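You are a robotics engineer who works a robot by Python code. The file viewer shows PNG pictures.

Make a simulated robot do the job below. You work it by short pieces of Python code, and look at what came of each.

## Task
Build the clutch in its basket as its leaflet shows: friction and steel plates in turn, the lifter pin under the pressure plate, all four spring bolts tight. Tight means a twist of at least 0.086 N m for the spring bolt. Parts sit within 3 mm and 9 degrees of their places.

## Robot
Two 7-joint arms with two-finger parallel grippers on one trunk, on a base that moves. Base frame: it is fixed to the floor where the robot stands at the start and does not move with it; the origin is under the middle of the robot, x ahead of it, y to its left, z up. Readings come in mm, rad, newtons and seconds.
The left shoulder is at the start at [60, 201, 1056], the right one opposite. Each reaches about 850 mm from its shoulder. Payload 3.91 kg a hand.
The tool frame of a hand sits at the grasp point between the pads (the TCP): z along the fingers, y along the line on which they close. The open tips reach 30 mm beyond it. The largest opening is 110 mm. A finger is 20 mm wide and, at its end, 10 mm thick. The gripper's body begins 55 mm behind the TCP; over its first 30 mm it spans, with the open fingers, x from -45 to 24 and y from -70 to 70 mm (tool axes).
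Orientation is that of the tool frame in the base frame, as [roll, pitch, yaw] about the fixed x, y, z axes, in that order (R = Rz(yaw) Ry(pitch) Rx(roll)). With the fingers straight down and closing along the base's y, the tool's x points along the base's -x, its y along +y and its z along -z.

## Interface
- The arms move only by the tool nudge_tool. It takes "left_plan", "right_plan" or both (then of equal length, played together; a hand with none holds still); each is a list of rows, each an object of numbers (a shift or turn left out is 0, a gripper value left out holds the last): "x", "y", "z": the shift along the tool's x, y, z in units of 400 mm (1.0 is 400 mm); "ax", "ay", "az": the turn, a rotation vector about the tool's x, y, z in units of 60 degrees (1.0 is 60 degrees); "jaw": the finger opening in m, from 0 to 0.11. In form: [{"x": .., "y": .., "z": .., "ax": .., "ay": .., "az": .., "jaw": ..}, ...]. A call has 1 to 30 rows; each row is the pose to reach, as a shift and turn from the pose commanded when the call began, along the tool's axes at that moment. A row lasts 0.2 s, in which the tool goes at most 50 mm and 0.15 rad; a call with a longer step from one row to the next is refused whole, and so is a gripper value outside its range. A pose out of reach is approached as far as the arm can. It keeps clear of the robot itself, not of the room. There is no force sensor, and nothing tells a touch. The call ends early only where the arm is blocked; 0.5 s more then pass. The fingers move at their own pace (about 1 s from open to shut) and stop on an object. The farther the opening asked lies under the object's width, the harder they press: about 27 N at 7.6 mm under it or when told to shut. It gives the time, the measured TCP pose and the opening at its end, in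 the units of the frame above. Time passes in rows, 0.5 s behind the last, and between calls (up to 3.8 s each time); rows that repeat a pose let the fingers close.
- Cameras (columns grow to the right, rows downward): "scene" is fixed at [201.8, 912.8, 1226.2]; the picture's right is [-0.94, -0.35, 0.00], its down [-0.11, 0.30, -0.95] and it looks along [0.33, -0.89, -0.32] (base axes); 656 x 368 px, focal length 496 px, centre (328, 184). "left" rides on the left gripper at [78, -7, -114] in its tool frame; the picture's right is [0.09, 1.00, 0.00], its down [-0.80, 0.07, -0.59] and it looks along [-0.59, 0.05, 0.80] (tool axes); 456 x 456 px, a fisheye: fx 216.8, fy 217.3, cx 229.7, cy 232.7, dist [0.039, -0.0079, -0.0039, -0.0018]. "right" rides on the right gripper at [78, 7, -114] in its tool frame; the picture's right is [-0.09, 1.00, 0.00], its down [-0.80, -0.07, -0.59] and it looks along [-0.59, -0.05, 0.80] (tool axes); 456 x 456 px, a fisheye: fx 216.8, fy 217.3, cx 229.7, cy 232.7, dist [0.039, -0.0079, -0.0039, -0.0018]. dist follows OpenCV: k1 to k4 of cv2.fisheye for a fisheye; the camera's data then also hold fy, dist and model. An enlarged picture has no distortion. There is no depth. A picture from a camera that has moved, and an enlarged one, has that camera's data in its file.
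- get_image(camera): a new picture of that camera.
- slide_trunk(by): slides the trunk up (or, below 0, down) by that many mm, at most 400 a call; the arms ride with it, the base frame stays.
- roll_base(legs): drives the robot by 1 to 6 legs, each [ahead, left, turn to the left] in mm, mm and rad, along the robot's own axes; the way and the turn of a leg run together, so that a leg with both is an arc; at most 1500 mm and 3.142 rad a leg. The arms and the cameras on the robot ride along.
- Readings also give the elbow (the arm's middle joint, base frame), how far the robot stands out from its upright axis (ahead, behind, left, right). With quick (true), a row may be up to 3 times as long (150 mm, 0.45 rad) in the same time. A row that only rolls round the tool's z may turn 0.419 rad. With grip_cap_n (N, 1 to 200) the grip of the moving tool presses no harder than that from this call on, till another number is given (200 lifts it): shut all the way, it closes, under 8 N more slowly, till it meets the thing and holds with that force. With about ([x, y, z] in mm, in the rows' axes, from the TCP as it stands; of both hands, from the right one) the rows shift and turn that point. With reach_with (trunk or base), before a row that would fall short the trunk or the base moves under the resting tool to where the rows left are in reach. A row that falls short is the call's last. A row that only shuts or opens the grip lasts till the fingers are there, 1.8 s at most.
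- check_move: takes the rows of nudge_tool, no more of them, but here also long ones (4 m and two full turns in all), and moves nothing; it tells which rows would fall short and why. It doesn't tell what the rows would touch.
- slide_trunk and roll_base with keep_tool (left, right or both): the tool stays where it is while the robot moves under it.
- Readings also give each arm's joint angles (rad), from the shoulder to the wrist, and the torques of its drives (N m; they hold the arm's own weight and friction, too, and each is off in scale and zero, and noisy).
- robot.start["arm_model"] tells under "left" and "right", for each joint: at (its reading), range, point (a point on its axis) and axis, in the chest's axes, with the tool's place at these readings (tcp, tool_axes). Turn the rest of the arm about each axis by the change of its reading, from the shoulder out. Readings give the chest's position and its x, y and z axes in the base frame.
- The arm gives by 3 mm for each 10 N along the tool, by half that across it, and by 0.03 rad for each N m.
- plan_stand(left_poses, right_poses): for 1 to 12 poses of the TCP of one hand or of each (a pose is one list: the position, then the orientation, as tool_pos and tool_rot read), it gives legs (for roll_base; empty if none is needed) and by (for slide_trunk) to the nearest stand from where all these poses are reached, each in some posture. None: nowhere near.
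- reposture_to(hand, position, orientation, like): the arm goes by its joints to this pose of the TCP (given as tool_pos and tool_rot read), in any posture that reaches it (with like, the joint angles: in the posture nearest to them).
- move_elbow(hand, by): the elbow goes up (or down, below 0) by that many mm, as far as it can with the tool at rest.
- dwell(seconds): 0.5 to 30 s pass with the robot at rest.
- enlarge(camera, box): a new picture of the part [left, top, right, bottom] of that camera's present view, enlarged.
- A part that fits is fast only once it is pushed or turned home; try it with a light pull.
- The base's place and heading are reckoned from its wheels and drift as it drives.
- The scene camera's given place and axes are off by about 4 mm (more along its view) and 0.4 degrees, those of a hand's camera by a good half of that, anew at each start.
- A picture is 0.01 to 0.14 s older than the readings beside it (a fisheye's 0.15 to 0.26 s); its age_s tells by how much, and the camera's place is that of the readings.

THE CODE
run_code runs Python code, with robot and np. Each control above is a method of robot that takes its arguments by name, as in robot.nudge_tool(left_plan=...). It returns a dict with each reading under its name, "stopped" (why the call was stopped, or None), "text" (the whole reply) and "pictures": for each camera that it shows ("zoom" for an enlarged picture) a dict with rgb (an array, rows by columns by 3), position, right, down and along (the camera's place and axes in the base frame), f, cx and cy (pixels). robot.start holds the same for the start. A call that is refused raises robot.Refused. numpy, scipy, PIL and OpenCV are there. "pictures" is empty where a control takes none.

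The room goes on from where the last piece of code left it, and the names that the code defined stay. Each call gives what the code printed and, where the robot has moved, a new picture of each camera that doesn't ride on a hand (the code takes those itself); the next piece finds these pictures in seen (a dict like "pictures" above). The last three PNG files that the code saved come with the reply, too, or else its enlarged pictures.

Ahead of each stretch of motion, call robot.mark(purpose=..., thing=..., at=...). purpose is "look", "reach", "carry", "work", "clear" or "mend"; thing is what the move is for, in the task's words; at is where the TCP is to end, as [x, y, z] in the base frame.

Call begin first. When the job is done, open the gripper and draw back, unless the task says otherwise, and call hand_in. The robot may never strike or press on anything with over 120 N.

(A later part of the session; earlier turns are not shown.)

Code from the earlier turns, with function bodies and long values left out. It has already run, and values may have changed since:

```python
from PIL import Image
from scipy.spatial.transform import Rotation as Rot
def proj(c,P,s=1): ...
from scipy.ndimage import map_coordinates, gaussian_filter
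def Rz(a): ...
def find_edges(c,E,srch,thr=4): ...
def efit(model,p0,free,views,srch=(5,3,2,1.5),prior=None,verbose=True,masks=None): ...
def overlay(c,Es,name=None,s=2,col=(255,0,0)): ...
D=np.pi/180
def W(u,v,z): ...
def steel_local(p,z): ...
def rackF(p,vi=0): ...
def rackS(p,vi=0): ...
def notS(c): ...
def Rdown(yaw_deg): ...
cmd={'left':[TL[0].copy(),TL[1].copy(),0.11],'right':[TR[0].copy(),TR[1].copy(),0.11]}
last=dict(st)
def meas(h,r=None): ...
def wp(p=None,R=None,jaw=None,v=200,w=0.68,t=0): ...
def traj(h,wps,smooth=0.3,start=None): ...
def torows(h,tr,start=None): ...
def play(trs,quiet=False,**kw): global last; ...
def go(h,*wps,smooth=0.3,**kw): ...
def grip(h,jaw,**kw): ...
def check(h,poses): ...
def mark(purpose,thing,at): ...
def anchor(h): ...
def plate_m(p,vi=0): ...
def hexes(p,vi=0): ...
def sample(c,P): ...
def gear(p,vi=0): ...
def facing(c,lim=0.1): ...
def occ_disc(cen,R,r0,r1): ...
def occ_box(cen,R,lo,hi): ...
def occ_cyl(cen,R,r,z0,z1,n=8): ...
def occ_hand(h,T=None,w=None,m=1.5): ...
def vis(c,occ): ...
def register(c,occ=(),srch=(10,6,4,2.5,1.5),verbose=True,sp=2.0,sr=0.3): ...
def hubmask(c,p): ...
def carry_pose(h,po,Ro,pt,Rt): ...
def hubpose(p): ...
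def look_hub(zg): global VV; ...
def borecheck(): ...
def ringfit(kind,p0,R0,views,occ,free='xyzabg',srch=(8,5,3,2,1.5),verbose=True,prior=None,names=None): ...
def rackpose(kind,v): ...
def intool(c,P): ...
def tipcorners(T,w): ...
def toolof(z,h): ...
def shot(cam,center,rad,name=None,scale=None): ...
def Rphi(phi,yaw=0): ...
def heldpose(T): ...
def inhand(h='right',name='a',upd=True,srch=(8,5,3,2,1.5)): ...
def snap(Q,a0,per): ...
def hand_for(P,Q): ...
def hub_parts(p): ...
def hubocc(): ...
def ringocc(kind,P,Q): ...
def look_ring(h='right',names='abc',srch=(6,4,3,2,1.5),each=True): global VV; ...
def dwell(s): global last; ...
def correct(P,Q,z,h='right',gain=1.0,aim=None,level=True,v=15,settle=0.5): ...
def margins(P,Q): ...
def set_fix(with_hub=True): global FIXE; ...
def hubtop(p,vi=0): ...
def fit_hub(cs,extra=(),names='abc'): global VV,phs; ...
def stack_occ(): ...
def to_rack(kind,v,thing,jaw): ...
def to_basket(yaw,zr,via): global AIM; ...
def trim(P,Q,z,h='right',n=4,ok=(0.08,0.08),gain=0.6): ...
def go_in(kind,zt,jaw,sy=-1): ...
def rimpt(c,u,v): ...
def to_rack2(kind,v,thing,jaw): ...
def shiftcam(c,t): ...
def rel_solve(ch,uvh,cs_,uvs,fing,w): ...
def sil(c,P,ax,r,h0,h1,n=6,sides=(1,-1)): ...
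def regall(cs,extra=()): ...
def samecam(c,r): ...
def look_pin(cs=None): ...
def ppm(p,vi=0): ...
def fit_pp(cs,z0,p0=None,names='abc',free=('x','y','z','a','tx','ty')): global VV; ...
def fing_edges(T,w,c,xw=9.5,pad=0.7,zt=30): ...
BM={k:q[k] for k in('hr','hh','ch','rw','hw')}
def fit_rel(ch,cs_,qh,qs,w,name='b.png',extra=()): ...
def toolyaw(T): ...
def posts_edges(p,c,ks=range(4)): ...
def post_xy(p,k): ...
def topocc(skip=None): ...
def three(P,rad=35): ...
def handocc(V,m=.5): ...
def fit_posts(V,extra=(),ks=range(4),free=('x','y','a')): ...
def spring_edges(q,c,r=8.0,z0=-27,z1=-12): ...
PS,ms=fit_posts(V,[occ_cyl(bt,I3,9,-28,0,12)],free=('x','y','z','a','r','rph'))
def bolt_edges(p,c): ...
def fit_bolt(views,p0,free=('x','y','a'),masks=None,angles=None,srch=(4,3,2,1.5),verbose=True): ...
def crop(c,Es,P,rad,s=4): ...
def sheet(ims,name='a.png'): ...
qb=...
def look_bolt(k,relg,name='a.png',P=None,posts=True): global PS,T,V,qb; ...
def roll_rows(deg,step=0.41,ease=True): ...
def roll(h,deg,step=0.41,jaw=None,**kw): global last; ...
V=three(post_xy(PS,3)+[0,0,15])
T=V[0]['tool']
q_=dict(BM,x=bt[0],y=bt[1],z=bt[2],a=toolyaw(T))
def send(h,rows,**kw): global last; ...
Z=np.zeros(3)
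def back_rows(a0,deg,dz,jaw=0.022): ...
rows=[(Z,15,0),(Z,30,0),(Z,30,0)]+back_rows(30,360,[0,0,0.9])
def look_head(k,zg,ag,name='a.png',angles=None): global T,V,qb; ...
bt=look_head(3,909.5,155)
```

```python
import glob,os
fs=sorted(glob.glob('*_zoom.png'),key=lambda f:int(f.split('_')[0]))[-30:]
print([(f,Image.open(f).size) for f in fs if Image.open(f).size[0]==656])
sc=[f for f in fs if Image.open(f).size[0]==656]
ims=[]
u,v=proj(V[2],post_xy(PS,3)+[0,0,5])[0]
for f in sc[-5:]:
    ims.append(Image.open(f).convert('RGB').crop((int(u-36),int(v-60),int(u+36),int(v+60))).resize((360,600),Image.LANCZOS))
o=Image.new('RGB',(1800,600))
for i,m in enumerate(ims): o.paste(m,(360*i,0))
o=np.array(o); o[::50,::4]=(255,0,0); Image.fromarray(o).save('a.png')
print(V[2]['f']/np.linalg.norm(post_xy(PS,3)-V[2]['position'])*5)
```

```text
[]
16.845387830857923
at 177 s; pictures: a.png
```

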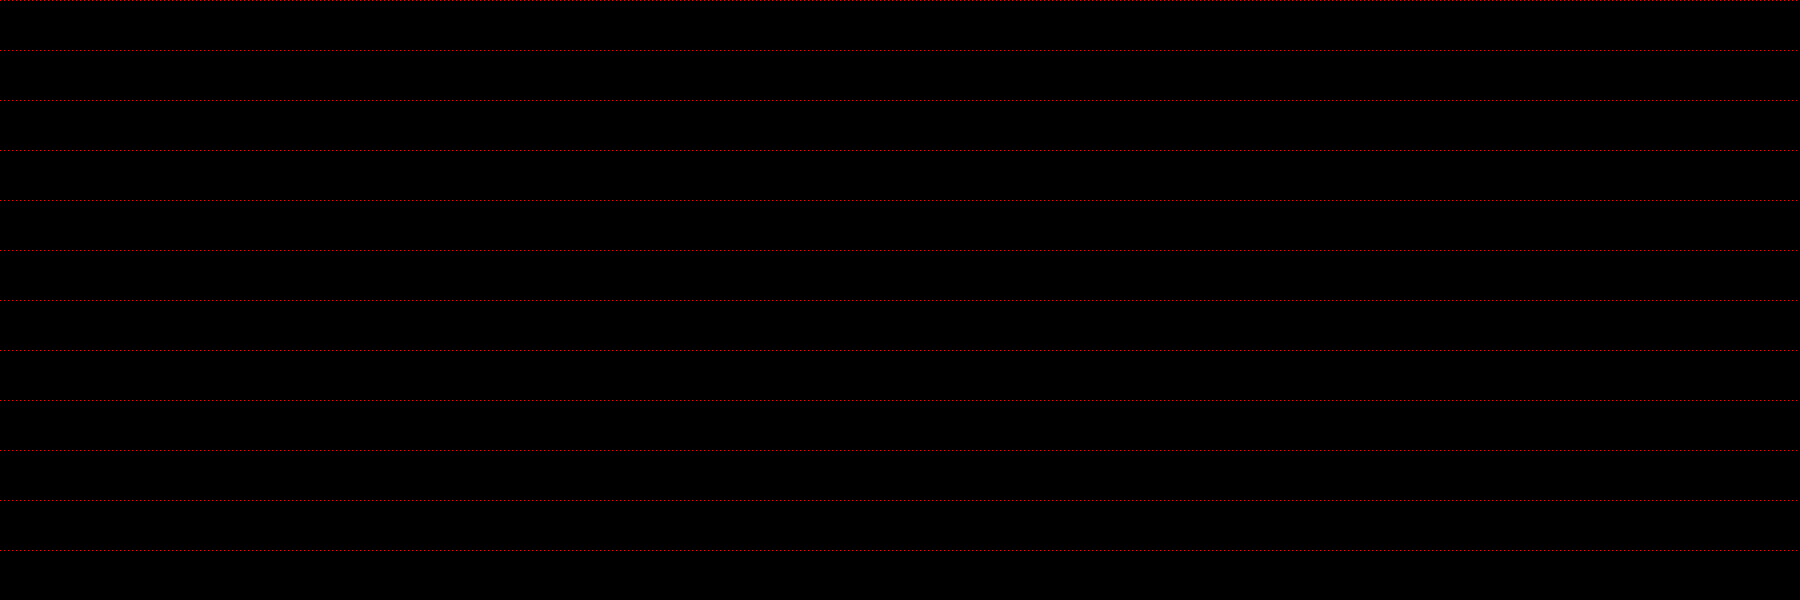

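```python
LOG=[]
def height(k,zg,ag,T=None,w=None,show=None):
    """head top from the fixed camera, the bolt taken to be on its post's axis"""
    P=post_xy(PS0,k); s=shot('scene',P+[0,0,15],40); T=T or meas('left')
    fo=occ_hand('left',T,w,m=1.2)+topocc(k); m=vis(s,fo)
    sd=np.cross(P-s['position'],[0,0,1]); sd/=np.linalg.norm(sd)
    best=None
    for z0 in (zg-.8,zg,zg+.8):
        q=dict(BM,z=z0,a=ag,l=0); vs=(P[0],P[1],zg,ag)
        mod=lambda p,vi:bolt_edges(dict(p,x=P[0]+sd[0]*p['l'],y=P[1]+sd[1]*p['l'],vis=vs),s)
        q=efit(mod,q,['z','l'],[s],srch=(3,2,1.5),masks=[m],prior=dict(l=1.,z=10),verbose=False)
        E=mod(q,0); e,n,ok=find_edges(s,E,1.5); d=abs(((proj(s,E[:,0])-e)*n).sum(1)); mm=m(0,E[:,0]); sc=np.mean((ok*np.exp(-(d/.6)**2))[mm])
        if best is None or sc>best[0]: best=(sc,q,E[mm])
    sc,q,E=best; print('head top %.2f side %.2f score %.2f n %d'%(q['z'],q['l'],sc,len(E)))
    return q['z'],crop(s,[E],P+[0,0,3],22)
PS0=dict(PS,x=480.75,y=188.3,a=-13.55,z=891.46)
z1,im1=height(3,909.8,155,T)
def stroke(deg=360,d=Z,step=0.415):
    d=np.array(d,float); j=cmd['left'][2]
    pre=[(d,0,0.017)] if d.any() else []
    return send('left',pre+[(d,0,0.0)]+[(d,a/D,0.0) for a in roll_rows(deg,step,ease=False)])
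def back(deg=360,d=(0,0,-1.0)): return send('left',back_rows(0,deg,d))
mark('work','spring bolt',cmd['left'][0]+[0,.8,-1])
stroke(360,[0,0.8,0]); back(360)
dwell(0.5)
z2,im2=height(3,908.8,155)
zl=shot('left',post_xy(PS0,3)+[0,0,15],30)
sheet([im1,im2,Image.fromarray(zl['rgb']).resize((600,600),Image.LANCZOS)])
```

```text
head top 910.08 side 0.07 score 0.57 n 30
t 182.4 err [-1.22  1.1   1.5 ] rot err [-0.03  0.14 -0.15] jaw 10.9 q [ 0.35  0.76  0.72  1.66 -0.91  1.17 -2.83] tq [-9.35, -11.14, 7.35, -4.42, 0.02, -0.45, -0.1]
t 187.0 err [ 0.28  0.7  -0.2 ] rot err [-0.16 -0.12 -0.15] jaw 22.1 q [-0.57  0.73 -0.62  1.66  0.07  0.88  2.73] tq [-6.61, -8.07, 0.44, -4.12, -0.03, -0.05, -0.16]
head top 909.01 side 0.12 score 0.61 n 30
at 188 s; pictures: scene, a.png
```

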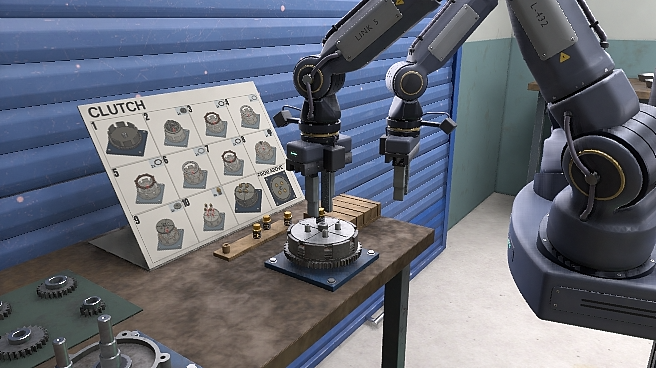

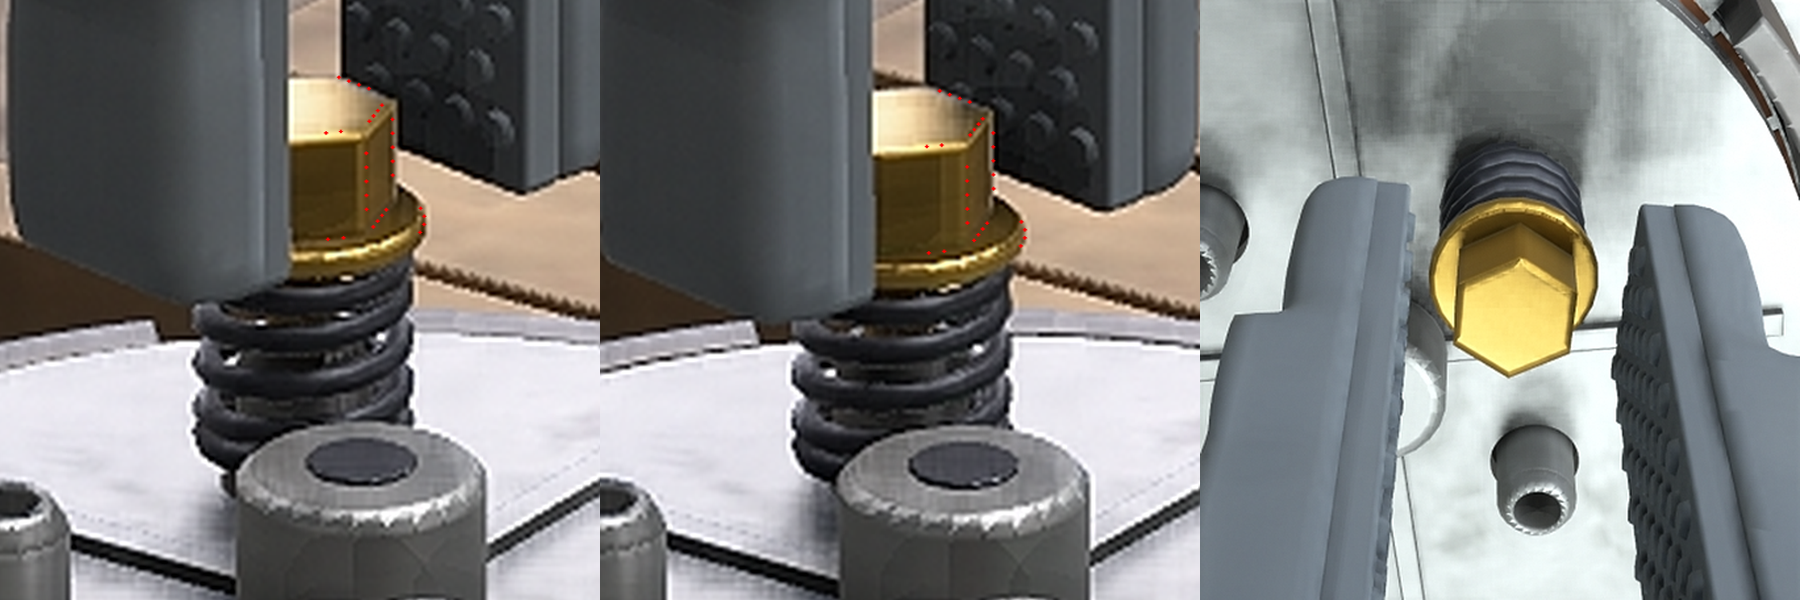

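```python
def stroke(deg=360,d=Z,dz=-0.7,step=0.415,shut=True):
    d=np.array(d,float); pre=[(d,0,0.017)] if d.any() else []
    if shut: pre+=[(d,0,0.0)]
    d2=d+[0,0,dz]
    return send('left',pre+[(d2,8,0.0)]+[(d2,8+a/D,0.0) for a in roll_rows(deg-8,step,ease=False)])
def grip_state(name=None):
    """hexagon's angle against the fingers, from the hand camera alone"""
    T=meas('left'); c=shot('left',T[0]+T[1]@[0,0,27],24); T=c['tool']; bt=T[0]+T[1]@[-0.5,0,22.6]
    m=vis(c,occ_hand('left',T,m=.3))
    q=fit_bolt([c],dict(BM,x=bt[0],y=bt[1],z=bt[2],a=0),free=('x','y','a'),masks=[m],srch=(8,5,3,2),angles=[toolyaw(T)+a for a in(0,10,20,30,40,50)],verbose=False)
    d=(q['a']-toolyaw(T)+30)%60-30; rel=intool(c,[q['x'],q['y'],q['z']]); print('hex - fingers %.1f deg'%d,'in tool',rel)
    E=bolt_edges(q,c); return d,rel,crop(c,[E[m(0,E[:,0])]],bt-[0,0,5],20)
mark('work','spring bolt',cmd['left'][0]+[0,0,-1])
stroke(360)
dwell(0.5); print(last['left_joint torques'],last['left_grip_width'])
d_,rel_,im=grip_state()
zr=shot('right',post_xy(PS0,3)+[0,0,0],24); s=shot('scene',post_xy(PS0,3)+[0,0,15],40)
sheet([im,crop(zr,[],post_xy(PS0,3),22),crop(s,[],post_xy(PS0,3)+[0,0,3],22)])
```

```text
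t 191.8 err [-0.12  1.1   0.4 ] rot err [-0.16 -0.12 -0.15] jaw 10.7 q [ 0.36  0.76  0.74  1.66 -0.92  1.17 -2.83] tq [-5.81, -9.15, 4.6, -3.04, -0.19, 0.29, -0.18]
[-6.11, -9.35, 4.61, -2.88, -0.16, 0.26, -0.06] 10.7
hex - fingers 0.2 deg in tool [-0.67  0.01 22.6 ]
at 192 s; pictures: scene, a.png
```

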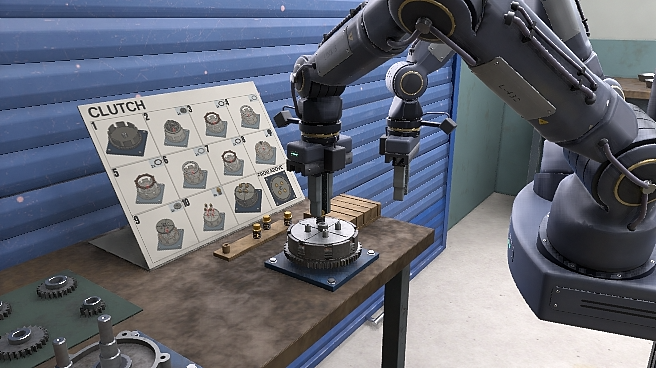

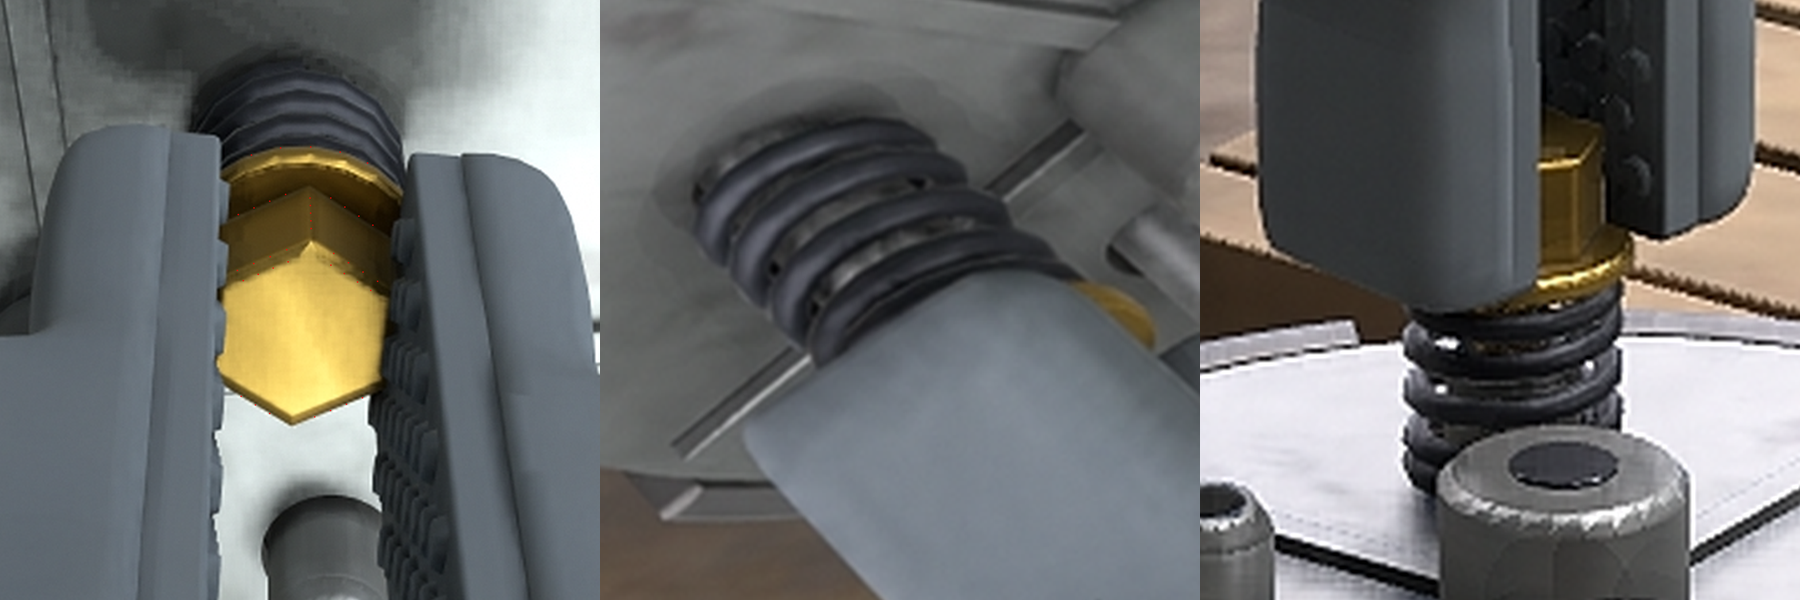

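```python
back(360,(0,0,-0.2))
dwell(0.5)
z3,im1=height(3,908.0,155)
r=robot.get_image(camera='left'); print([k for k in r if k!='pictures']); print(r['text'][:600])
d_,rel_,im2=grip_state()
sheet([im1,im2])
```

```text
t 196.4 err [-0.32  2.3   0.1 ] rot err [-0.08 -0.09  0.31] jaw 21.8 q [-0.57  0.73 -0.62  1.66  0.06  0.88  2.74] tq [-7.13, -8.08, 0.63, -4.11, -0.04, -0.11, -0.15]
head top 907.71 side 0.62 score 0.68 n 30
['stopped', 'text', 'taken']
taken
hex - fingers 1.0 deg in tool [-1.66 -0.51 22.6 ]
at 197 s; pictures: scene, a.png
```

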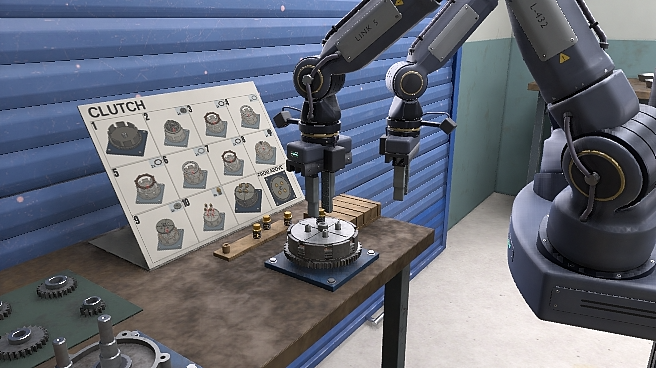

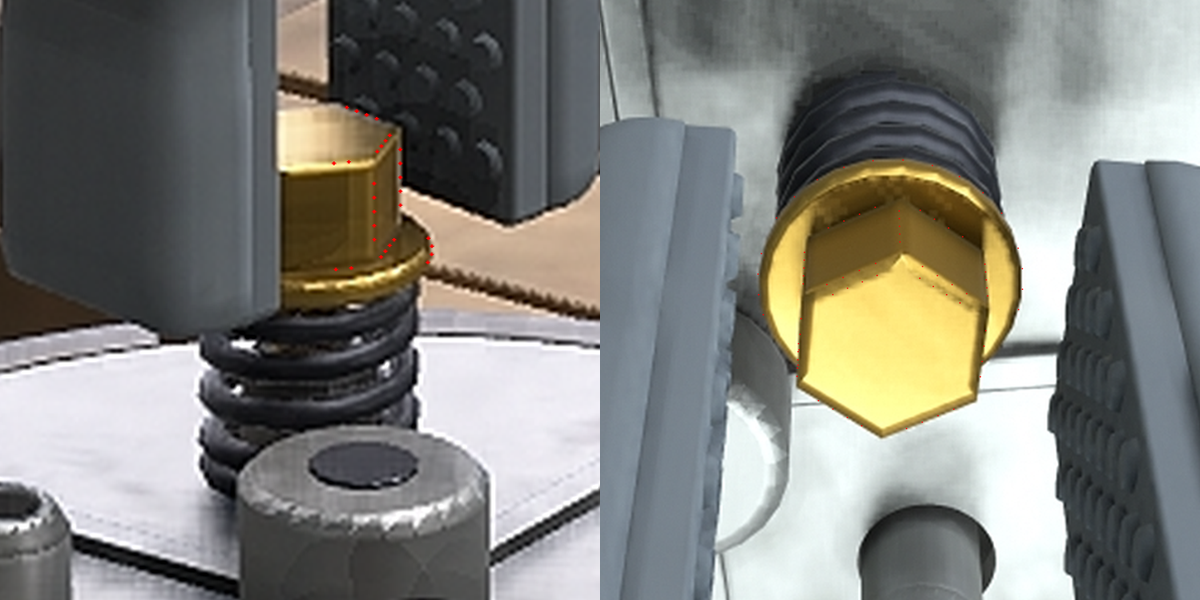

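```python
mark('work','spring bolt',cmd['left'][0]+[0,0,-1])
tot=1050
for i in range(4):
    if i==0: stroke(90,[-0.7,0.5,0],dz=-0.6,step=0.3)
    else: send('left',[(Z,a/D,0.0) for a in roll_rows(90,0.3,ease=False)])
    tot+=90; t7=last['left_joint torques'][6]
    d_,rel_,im=grip_state(); print(tot,t7)
    if t7<-0.24 or abs(d_)>3: break
s=shot('scene',post_xy(PS0,3)+[0,0,15],40);zr=shot('right',post_xy(PS0,3)+[0,0,0],24)
sheet([im,crop(zr,[],post_xy(PS0,3),22),crop(s,[],post_xy(PS0,3)+[0,0,3],22)])
```

```text
t 199.3 err [-1.12  0.7   0.8 ] rot err [-0.32 -0.14 -0.05] jaw 10.9 q [-0.31  0.65 -0.24  1.66 -0.25  0.9   1.41] tq [-5.79, -8.22, 1.91, -3.94, -0.01, 0.13, -0.16]
hex - fingers -24.0 deg in tool [ 0.08  0.27 22.6 ]
1140 -0.16
at 199 s; pictures: scene, a.png
```

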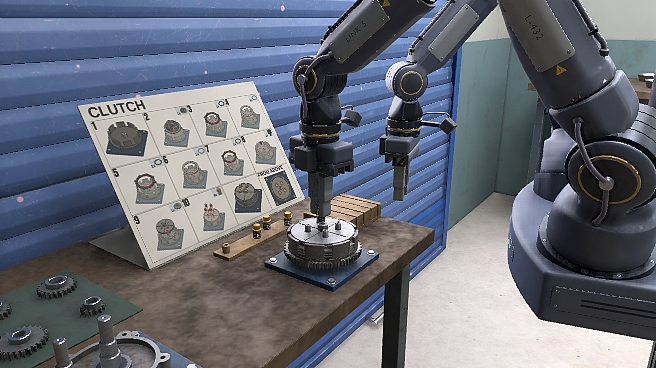

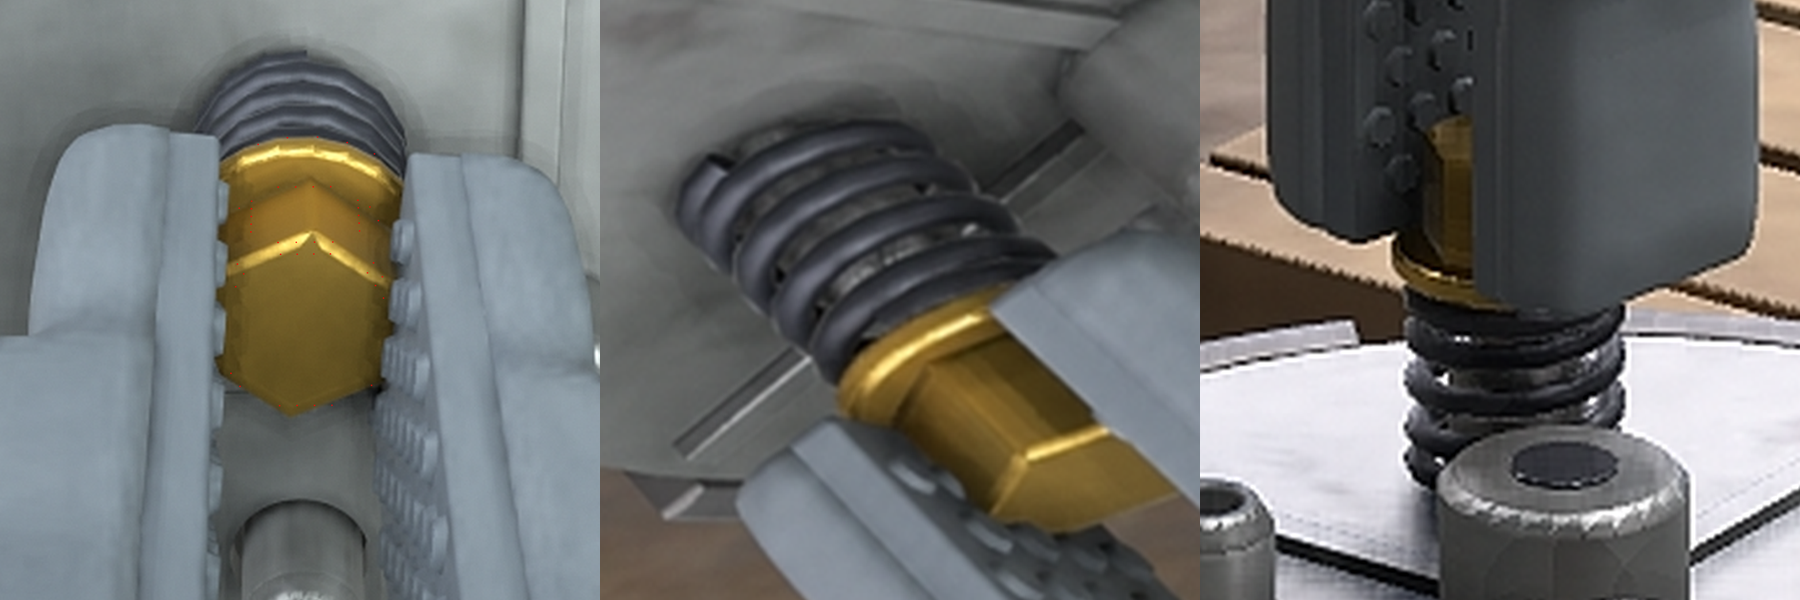

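```python
def grip_state(verbose=True):
    """hexagon's angle against the fingers, from the hand camera alone (edge strength search, then fit)"""
    T=meas('left'); c=shot('left',T[0]+T[1]@[0,0,27],24); T=c['tool']; y0=toolyaw(T)
    m=vis(c,occ_hand('left',T,m=.3)); g=gaussian_filter(c['rgb'].astype(float),(1.2,1.2,0)); gy,gx=np.gradient(g,axis=(0,1)); best=(-1,)
    for a in range(-28,32,4):
        bt=T[0]+T[1]@[-0.5,0,22.6]; E=bolt_edges(dict(BM,x=bt[0],y=bt[1],z=bt[2],a=y0+a),c); E=E[m(0,E[:,0])]
        for dx in np.arange(-2,2.01,.25):
            for dy in np.arange(-1.5,1.51,.25) if last['left_grip_width']>15 else (-.25,0,.25):
                d=T[1]@[dx,dy,0]; p=proj(c,E[:,0]+d); t=proj(c,E[:,1]+d)-p; t/=np.linalg.norm(t,axis=1)[:,None]
                i=np.clip(p[:,1].astype(int),0,455); j=np.clip(p[:,0].astype(int),0,455)
                v=np.minimum(np.linalg.norm(-gx[i,j]*t[:,1:]+gy[i,j]*t[:,:1],axis=1),6).mean()
                if v>best[0]: best=(v,a,bt+d)
    _,a,bt=best
    q=fit_bolt([c],dict(BM,x=bt[0],y=bt[1],z=bt[2],a=y0+a),free=('x','y','a'),masks=[m],srch=(2.5,2),verbose=False)
    d=(q['a']-y0+30)%60-30; rel=intool(c,[q['x'],q['y'],q['z']])
    if verbose: print('hex - fingers %.1f deg (coarse %d)'%(d,a),'in tool',rel)
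    E=bolt_edges(q,c); u,v=proj(c,T[0]+T[1]@[0,0,28],2)[0]
    return d,rel,Image.fromarray(overlay(c,[E[m(0,E[:,0])]],None,2)).crop((int(u-300),int(v-300),int(u+300),int(v+300)))
d_,rel_,im=grip_state(); sheet([im])
```

```text
hex - fingers -0.7 deg (coarse -4) in tool [ 0.06 -0.03 22.6 ]
at 199 s; pictures: a.png
```

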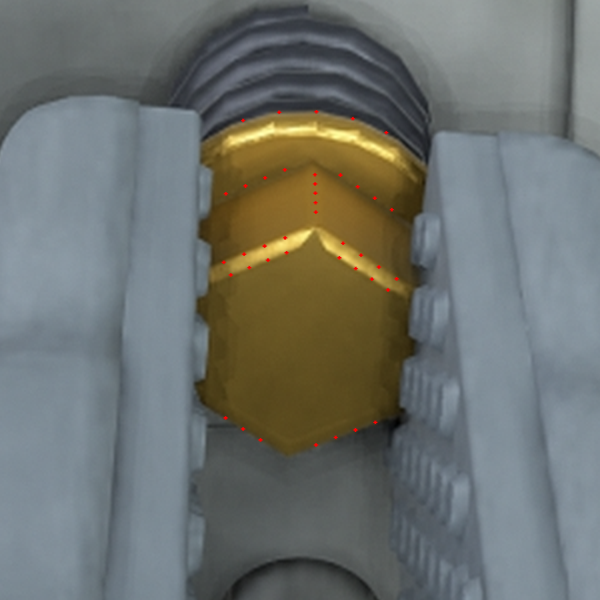

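```python
for i in range(3):
    send('left',[(Z,a/D,0.0) for a in roll_rows(90,0.3,ease=False)])
    tot+=90; t7=last['left_joint torques'][6]
    d_,rel_,im=grip_state(); print(tot,t7)
    if t7<-0.24 or abs(d_)>3 or last['left_grip_width']>11.3: break
s=shot('scene',post_xy(PS0,3)+[0,0,15],40);zr=shot('right',post_xy(PS0,3)+[0,0,0],24)
sheet([im,crop(zr,[],post_xy(PS0,3),22),crop(s,[],post_xy(PS0,3)+[0,0,3],22)])
```

```text
t 201.0 err [-0.72  1.    0.6 ] rot err [-0.15 -0.24 -0.42] jaw 10.9 q [-0.04  0.64  0.13  1.66 -0.53  0.96  0.04] tq [-6.52, -9.07, 2.28, -3.94, -0.49, -0.21, -0.07]
hex - fingers 0.3 deg (coarse 4) in tool [-0.02 -0.04 22.6 ]
1230 -0.07
t 202.7 err [-0.12  1.4   1.8 ] rot err [-0.24 -0.24 -0.43] jaw 10.9 q [ 0.17  0.68  0.45  1.66 -0.73  1.05 -1.39] tq [-6.56, -9.12, 4.17, -3.45, -0.21, 0.07, -0.11]
hex - fingers 0.2 deg (coarse 0) in tool [-0.14  0.12 22.6 ]
1320 -0.11
t 204.2 err [-0.42  1.7   1.9 ] rot err [-0.34 -0.1  -0.15] jaw 10.9 q [ 0.37  0.77  0.74  1.66 -0.92  1.18 -2.83] tq [-6.28, -9.41, 4.69, -3.03, -0.18, 0.07, -0.19]
hex - fingers 0.3 deg (coarse 0) in tool [-0.04  0.02 22.6 ]
1410 -0.19
at 204 s; pictures: scene, a.png
```

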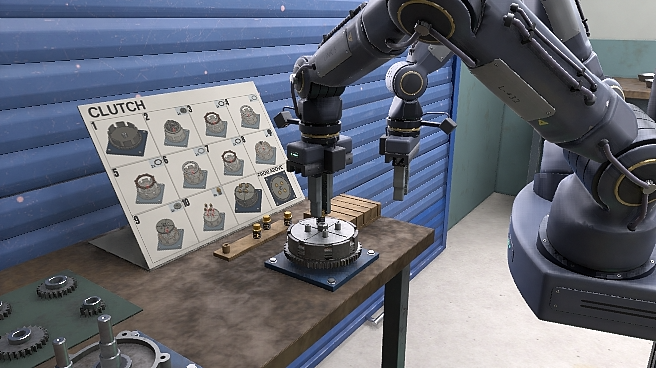

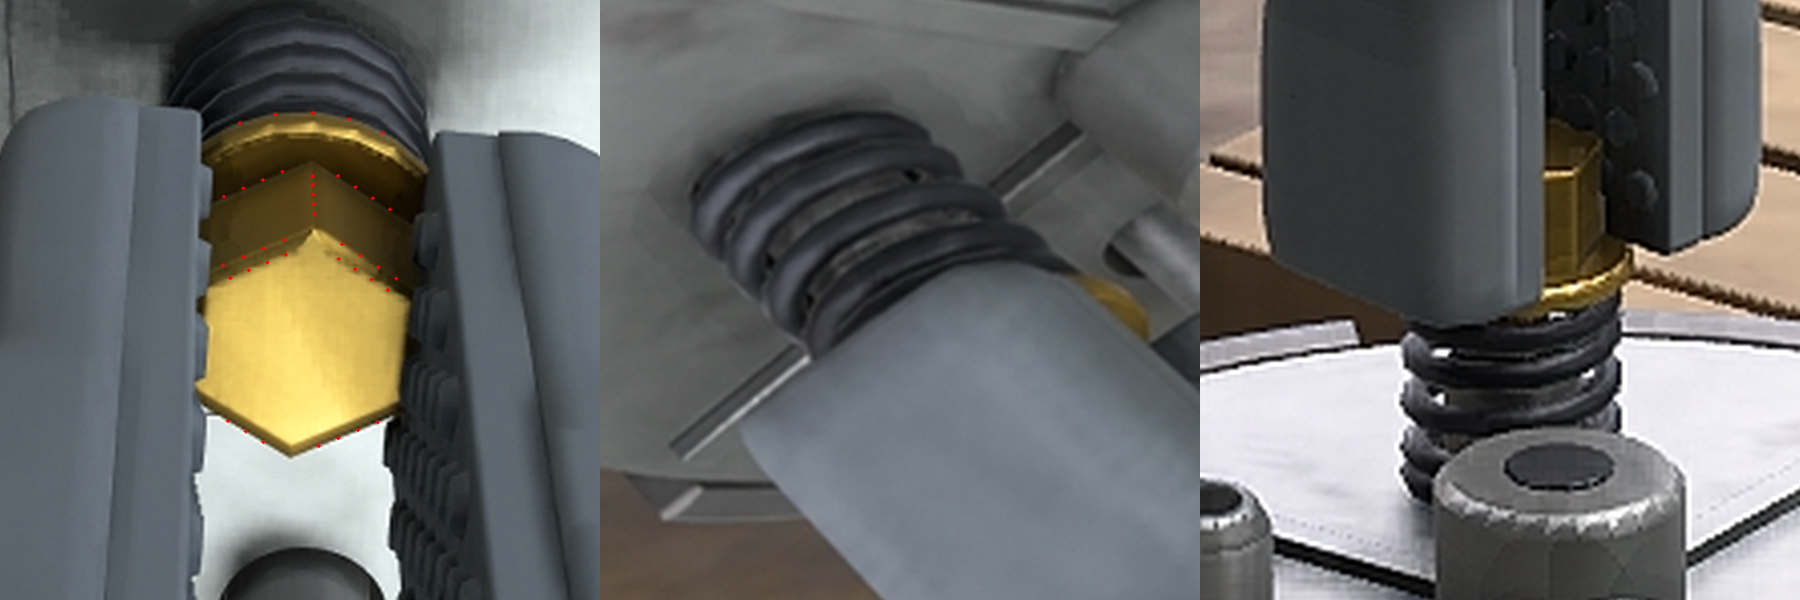

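```python
back(360,(0,0,-0.2))
dwell(0.5)
z4,im1=height(3,906.8,155)
d0,rel_,im2=grip_state()
sheet([im1,im2])
```

```text
t 208.3 err [-0.52  2.5   1.3 ] rot err [-0.1  -0.14  0.08] jaw 21.8 q [-0.56  0.72 -0.6   1.66  0.05  0.87  2.75] tq [-6.81, -8.08, 0.46, -4.31, -0.17, 0.15, -0.17]
head top 907.06 side 0.83 score 0.67 n 30
hex - fingers 0.3 deg (coarse 0) in tool [-1.01  0.36 22.6 ]
at 209 s; pictures: scene, a.png
```

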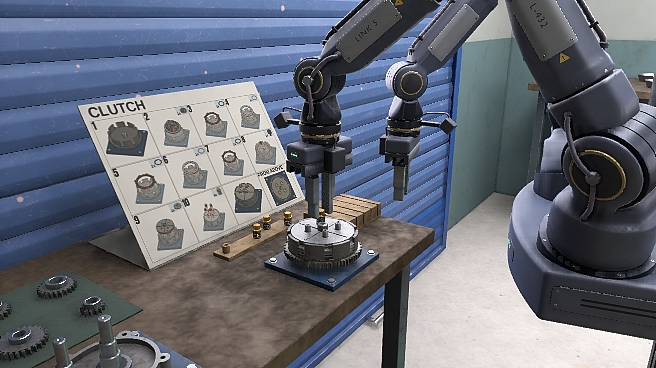

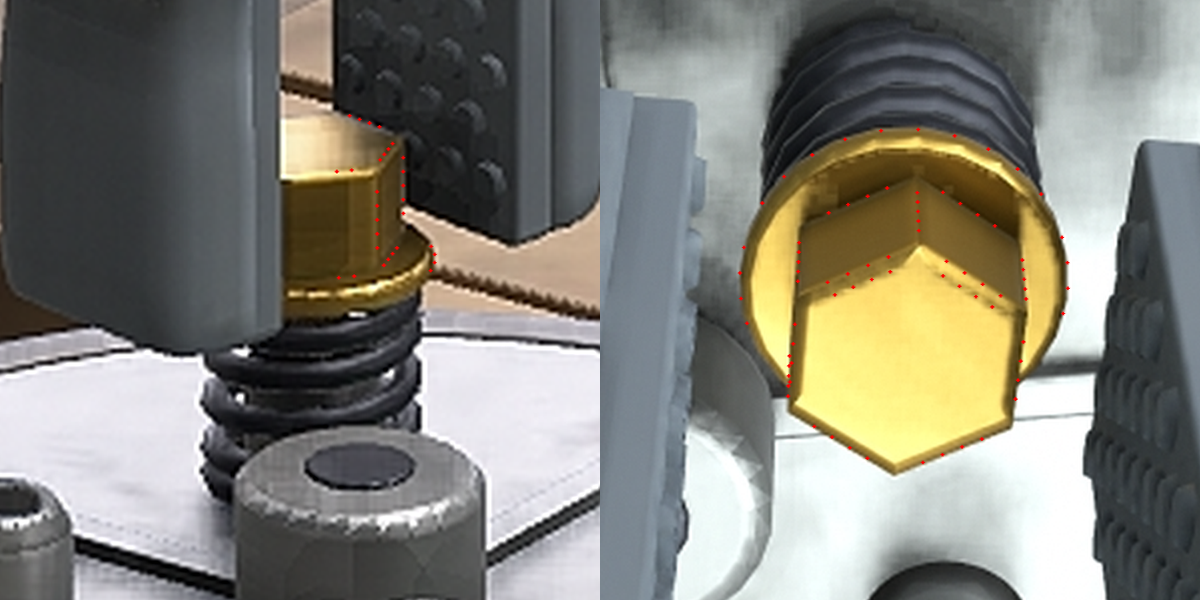

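```python
mark('work','spring bolt',cmd['left'][0]+[0,0,-.5])
for i in range(8):
    if i==0: stroke(45,dz=-0.3,step=0.22)
    else: send('left',[(Z,a/D,0.0) for a in roll_rows(45,0.27,ease=False)])
    tot+=45; t7=last['left_joint torques'][6]
    d_,rel_,im=grip_state(); print(tot,t7)
    if t7<-0.24 or abs(d_)>2.5 or last['left_grip_width']>11.3: break
tq=[dwell(0.5)['left_joint torques'][6] for _ in range(2)]; print(tq,last['left_grip_width'])
d_,rel_,im=grip_state()
s=shot('scene',post_xy(PS0,3)+[0,0,15],40);zr=shot('right',post_xy(PS0,3)+[0,0,0],24)
sheet([im,crop(zr,[],post_xy(PS0,3),22),crop(s,[],post_xy(PS0,3)+[0,0,3],22)])
```

```text
t 210.7 err [-0.92  1.4   1.8 ] rot err [-0.13 -0.33 -0.13] jaw 10.7 q [-0.43  0.68 -0.42  1.67 -0.12  0.88  2.09] tq [-5.83, -8.02, 1.35, -3.23, -0.19, 0.49, -0.32]
hex - fingers 2.2 deg (coarse 4) in tool [-0.31  0.13 22.6 ]
1455 -0.32
[-0.13, -0.13] 10.7
hex - fingers 1.5 deg (coarse 4) in tool [-0.36  0.01 22.6 ]
at 212 s; pictures: scene, a.png
```

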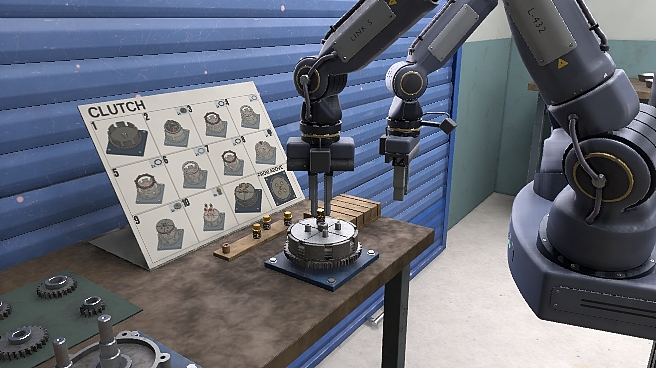

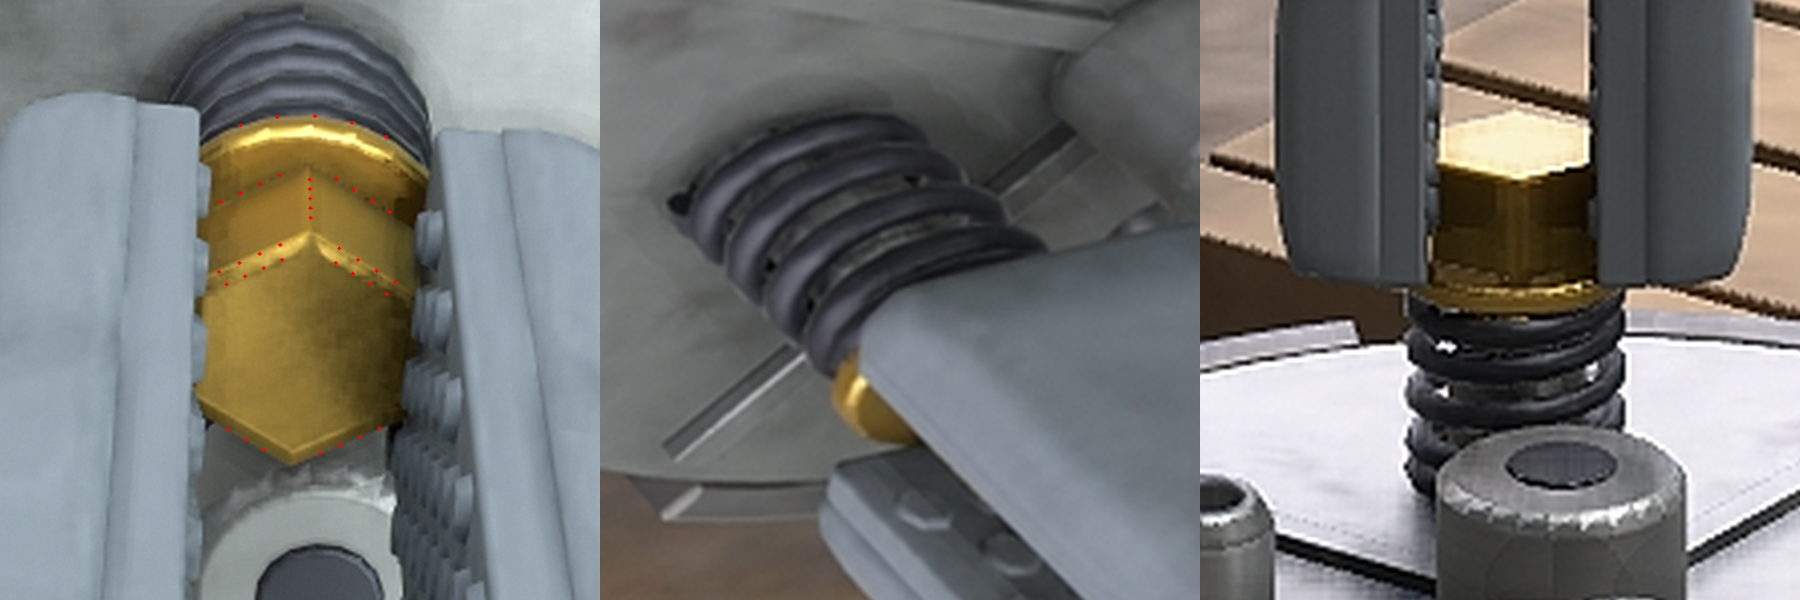

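```python
send('left',[(Z,a,0.0) for a in (5,10,15)]); tot+=15
d_,rel_,im0=grip_state()
tq=[dwell(0.5)['left_joint torques'][6] for _ in range(2)]; print(tq,last['left_grip_width'])
d_,rel_,im=grip_state()
s=shot('scene',post_xy(PS0,3)+[0,0,15],40)
sheet([im0,im,crop(s,[],post_xy(PS0,3)+[0,0,3],22)])
```

```text
t 212.6 err [-1.32  1.2   1.8 ] rot err [-0.2  -0.34  0.2 ] jaw 10.8 q [-0.39  0.66 -0.36  1.67 -0.17  0.88  1.87] tq [-6.11, -7.54, 0.38, -3.27, -0.51, 0.96, -0.37]
hex - fingers 2.1 deg (coarse 0) in tool [-0.3  -0.01 22.6 ]
[-0.26, -0.25] 10.8
hex - fingers 2.8 deg (coarse 4) in tool [-0.32  0.05 22.6 ]
at 214 s; pictures: scene, a.png
```

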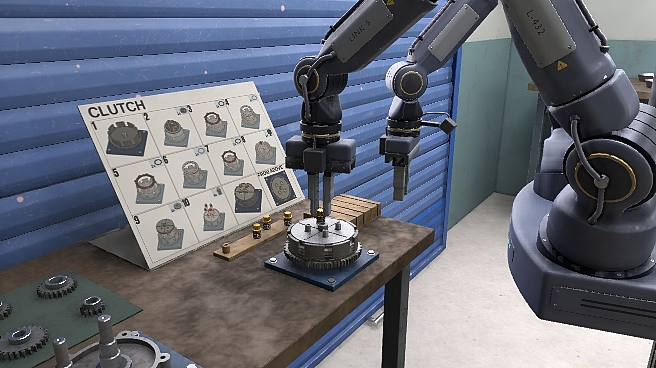

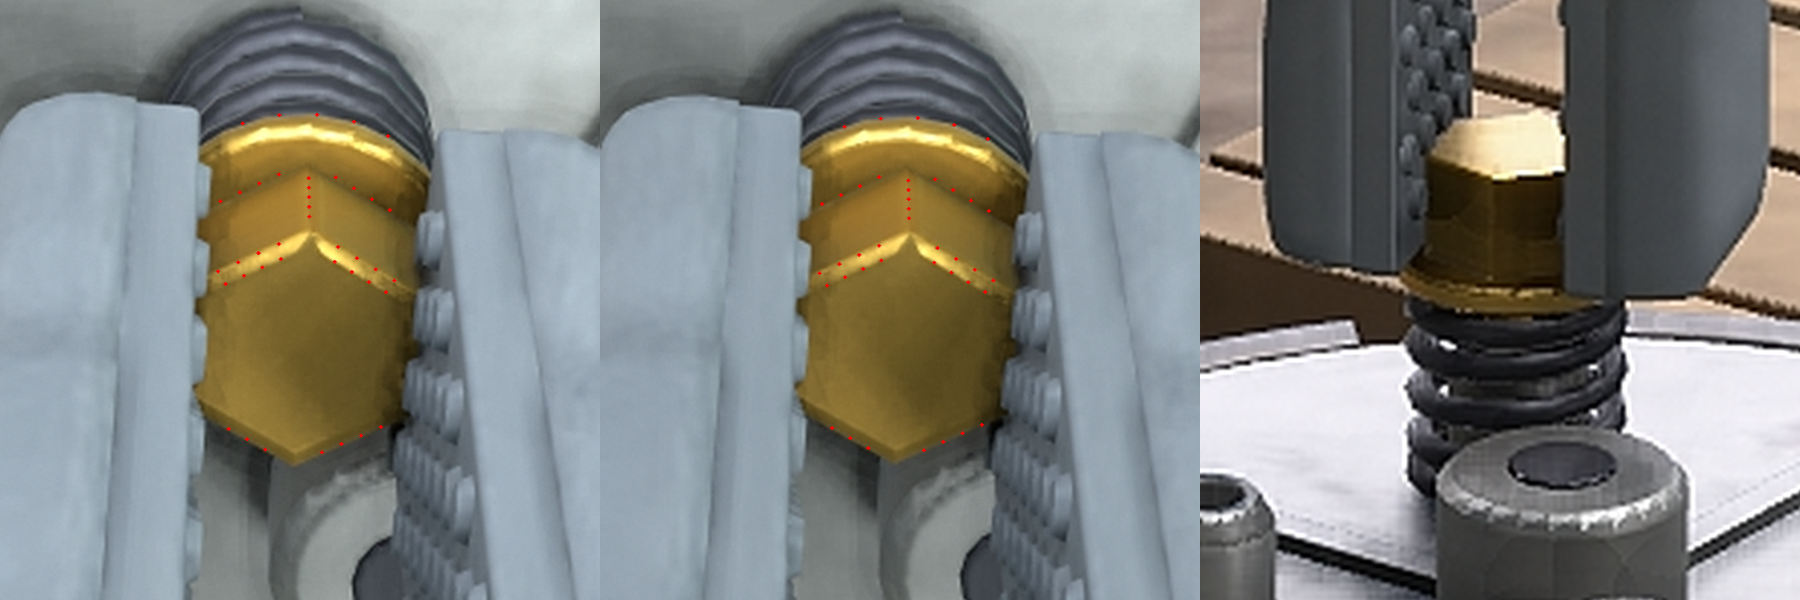

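```python
send('left',[(Z,a,0.0) for a in (4,8,12)]); tot+=12
d_,rel_,im0=grip_state()
tq=[dwell(0.5)['left_joint torques'][6] for _ in range(2)]; print(tq,last['left_grip_width'])
d_,rel_,im=grip_state()
s=shot('scene',post_xy(PS0,3)+[0,0,15],40)
sheet([im0,im,crop(s,[],post_xy(PS0,3)+[0,0,3],22)])
```

```text
t 214.6 err [-1.22  1.6   1.9 ] rot err [-0.54 -0.14  0.17] jaw 10.8 q [-0.35  0.66 -0.3   1.67 -0.2   0.89  1.69] tq [-4.49, -7.94, 1.11, -3.88, -0.65, 0.49, -0.38]
hex - fingers 5.7 deg (coarse 4) in tool [-0.22 -0.04 22.6 ]
[-0.29, -0.22] 10.8
hex - fingers 3.5 deg (coarse 4) in tool [-0.26  0.01 22.6 ]
at 216 s; pictures: scene, a.png
```

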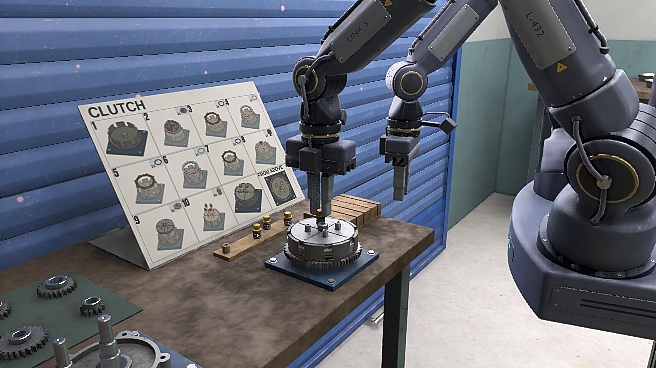

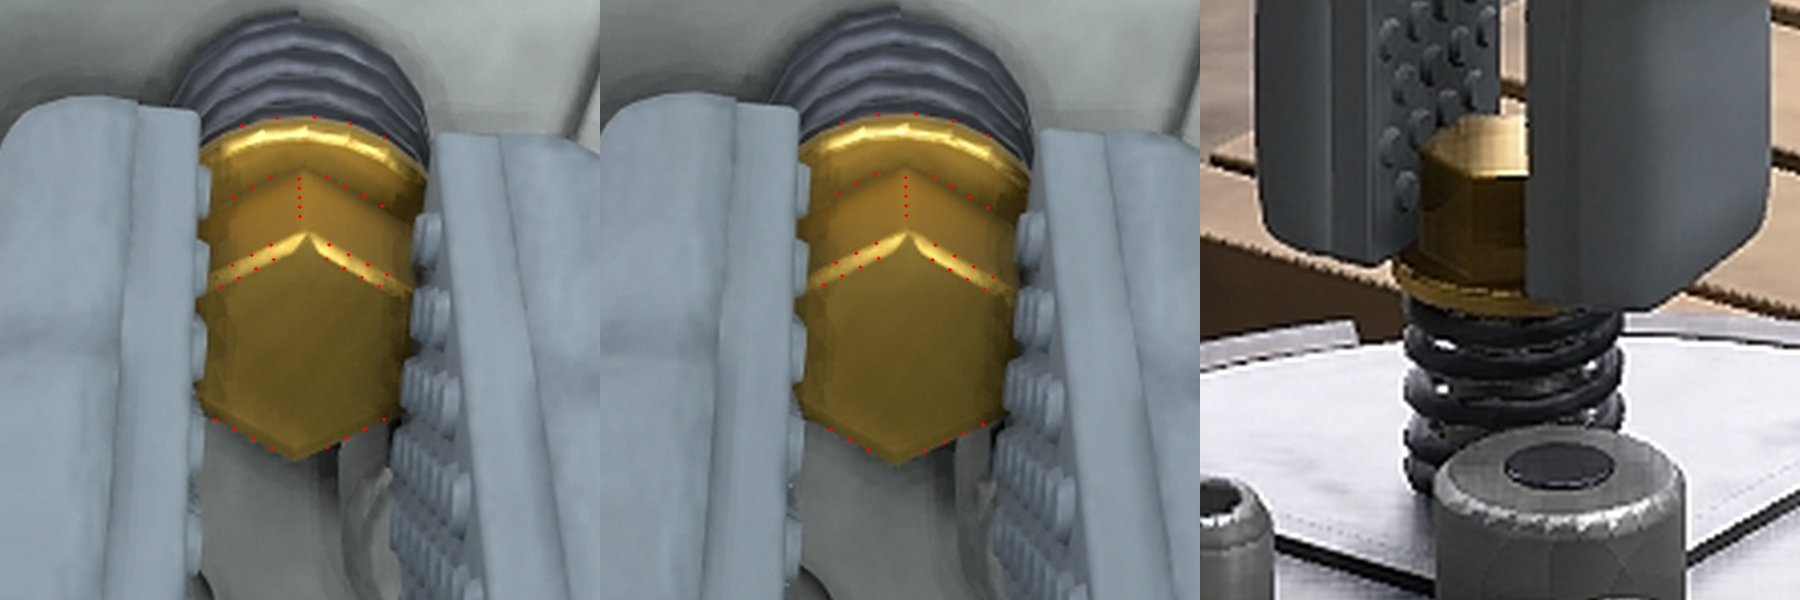

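```python
send('left',[(Z,a,0.0) for a in (6,12,18,24)]); tot+=24
tq=[dwell(0.5)['left_joint torques'][6] for _ in range(3)]; print(tq,last['left_grip_width'])
d_,rel_,im=grip_state()
s=shot('scene',post_xy(PS0,3)+[0,0,15],40)
sheet([im,crop(s,[],post_xy(PS0,3)+[0,0,3],22)])
```

```text
t 216.7 err [-0.92  1.7   1.8 ] rot err [-0.21 -0.25  0.39] jaw 11.2 q [-0.29  0.65 -0.21  1.67 -0.28  0.9   1.33] tq [-5.52, -7.93, 1.63, -4.35, -0.78, 0.02, -0.45]
[-0.31, -0.2, -0.21] 11.2
hex - fingers 5.5 deg (coarse 0) in tool [-0.14 -0.03 22.6 ]
at 218 s; pictures: scene, a.png
```

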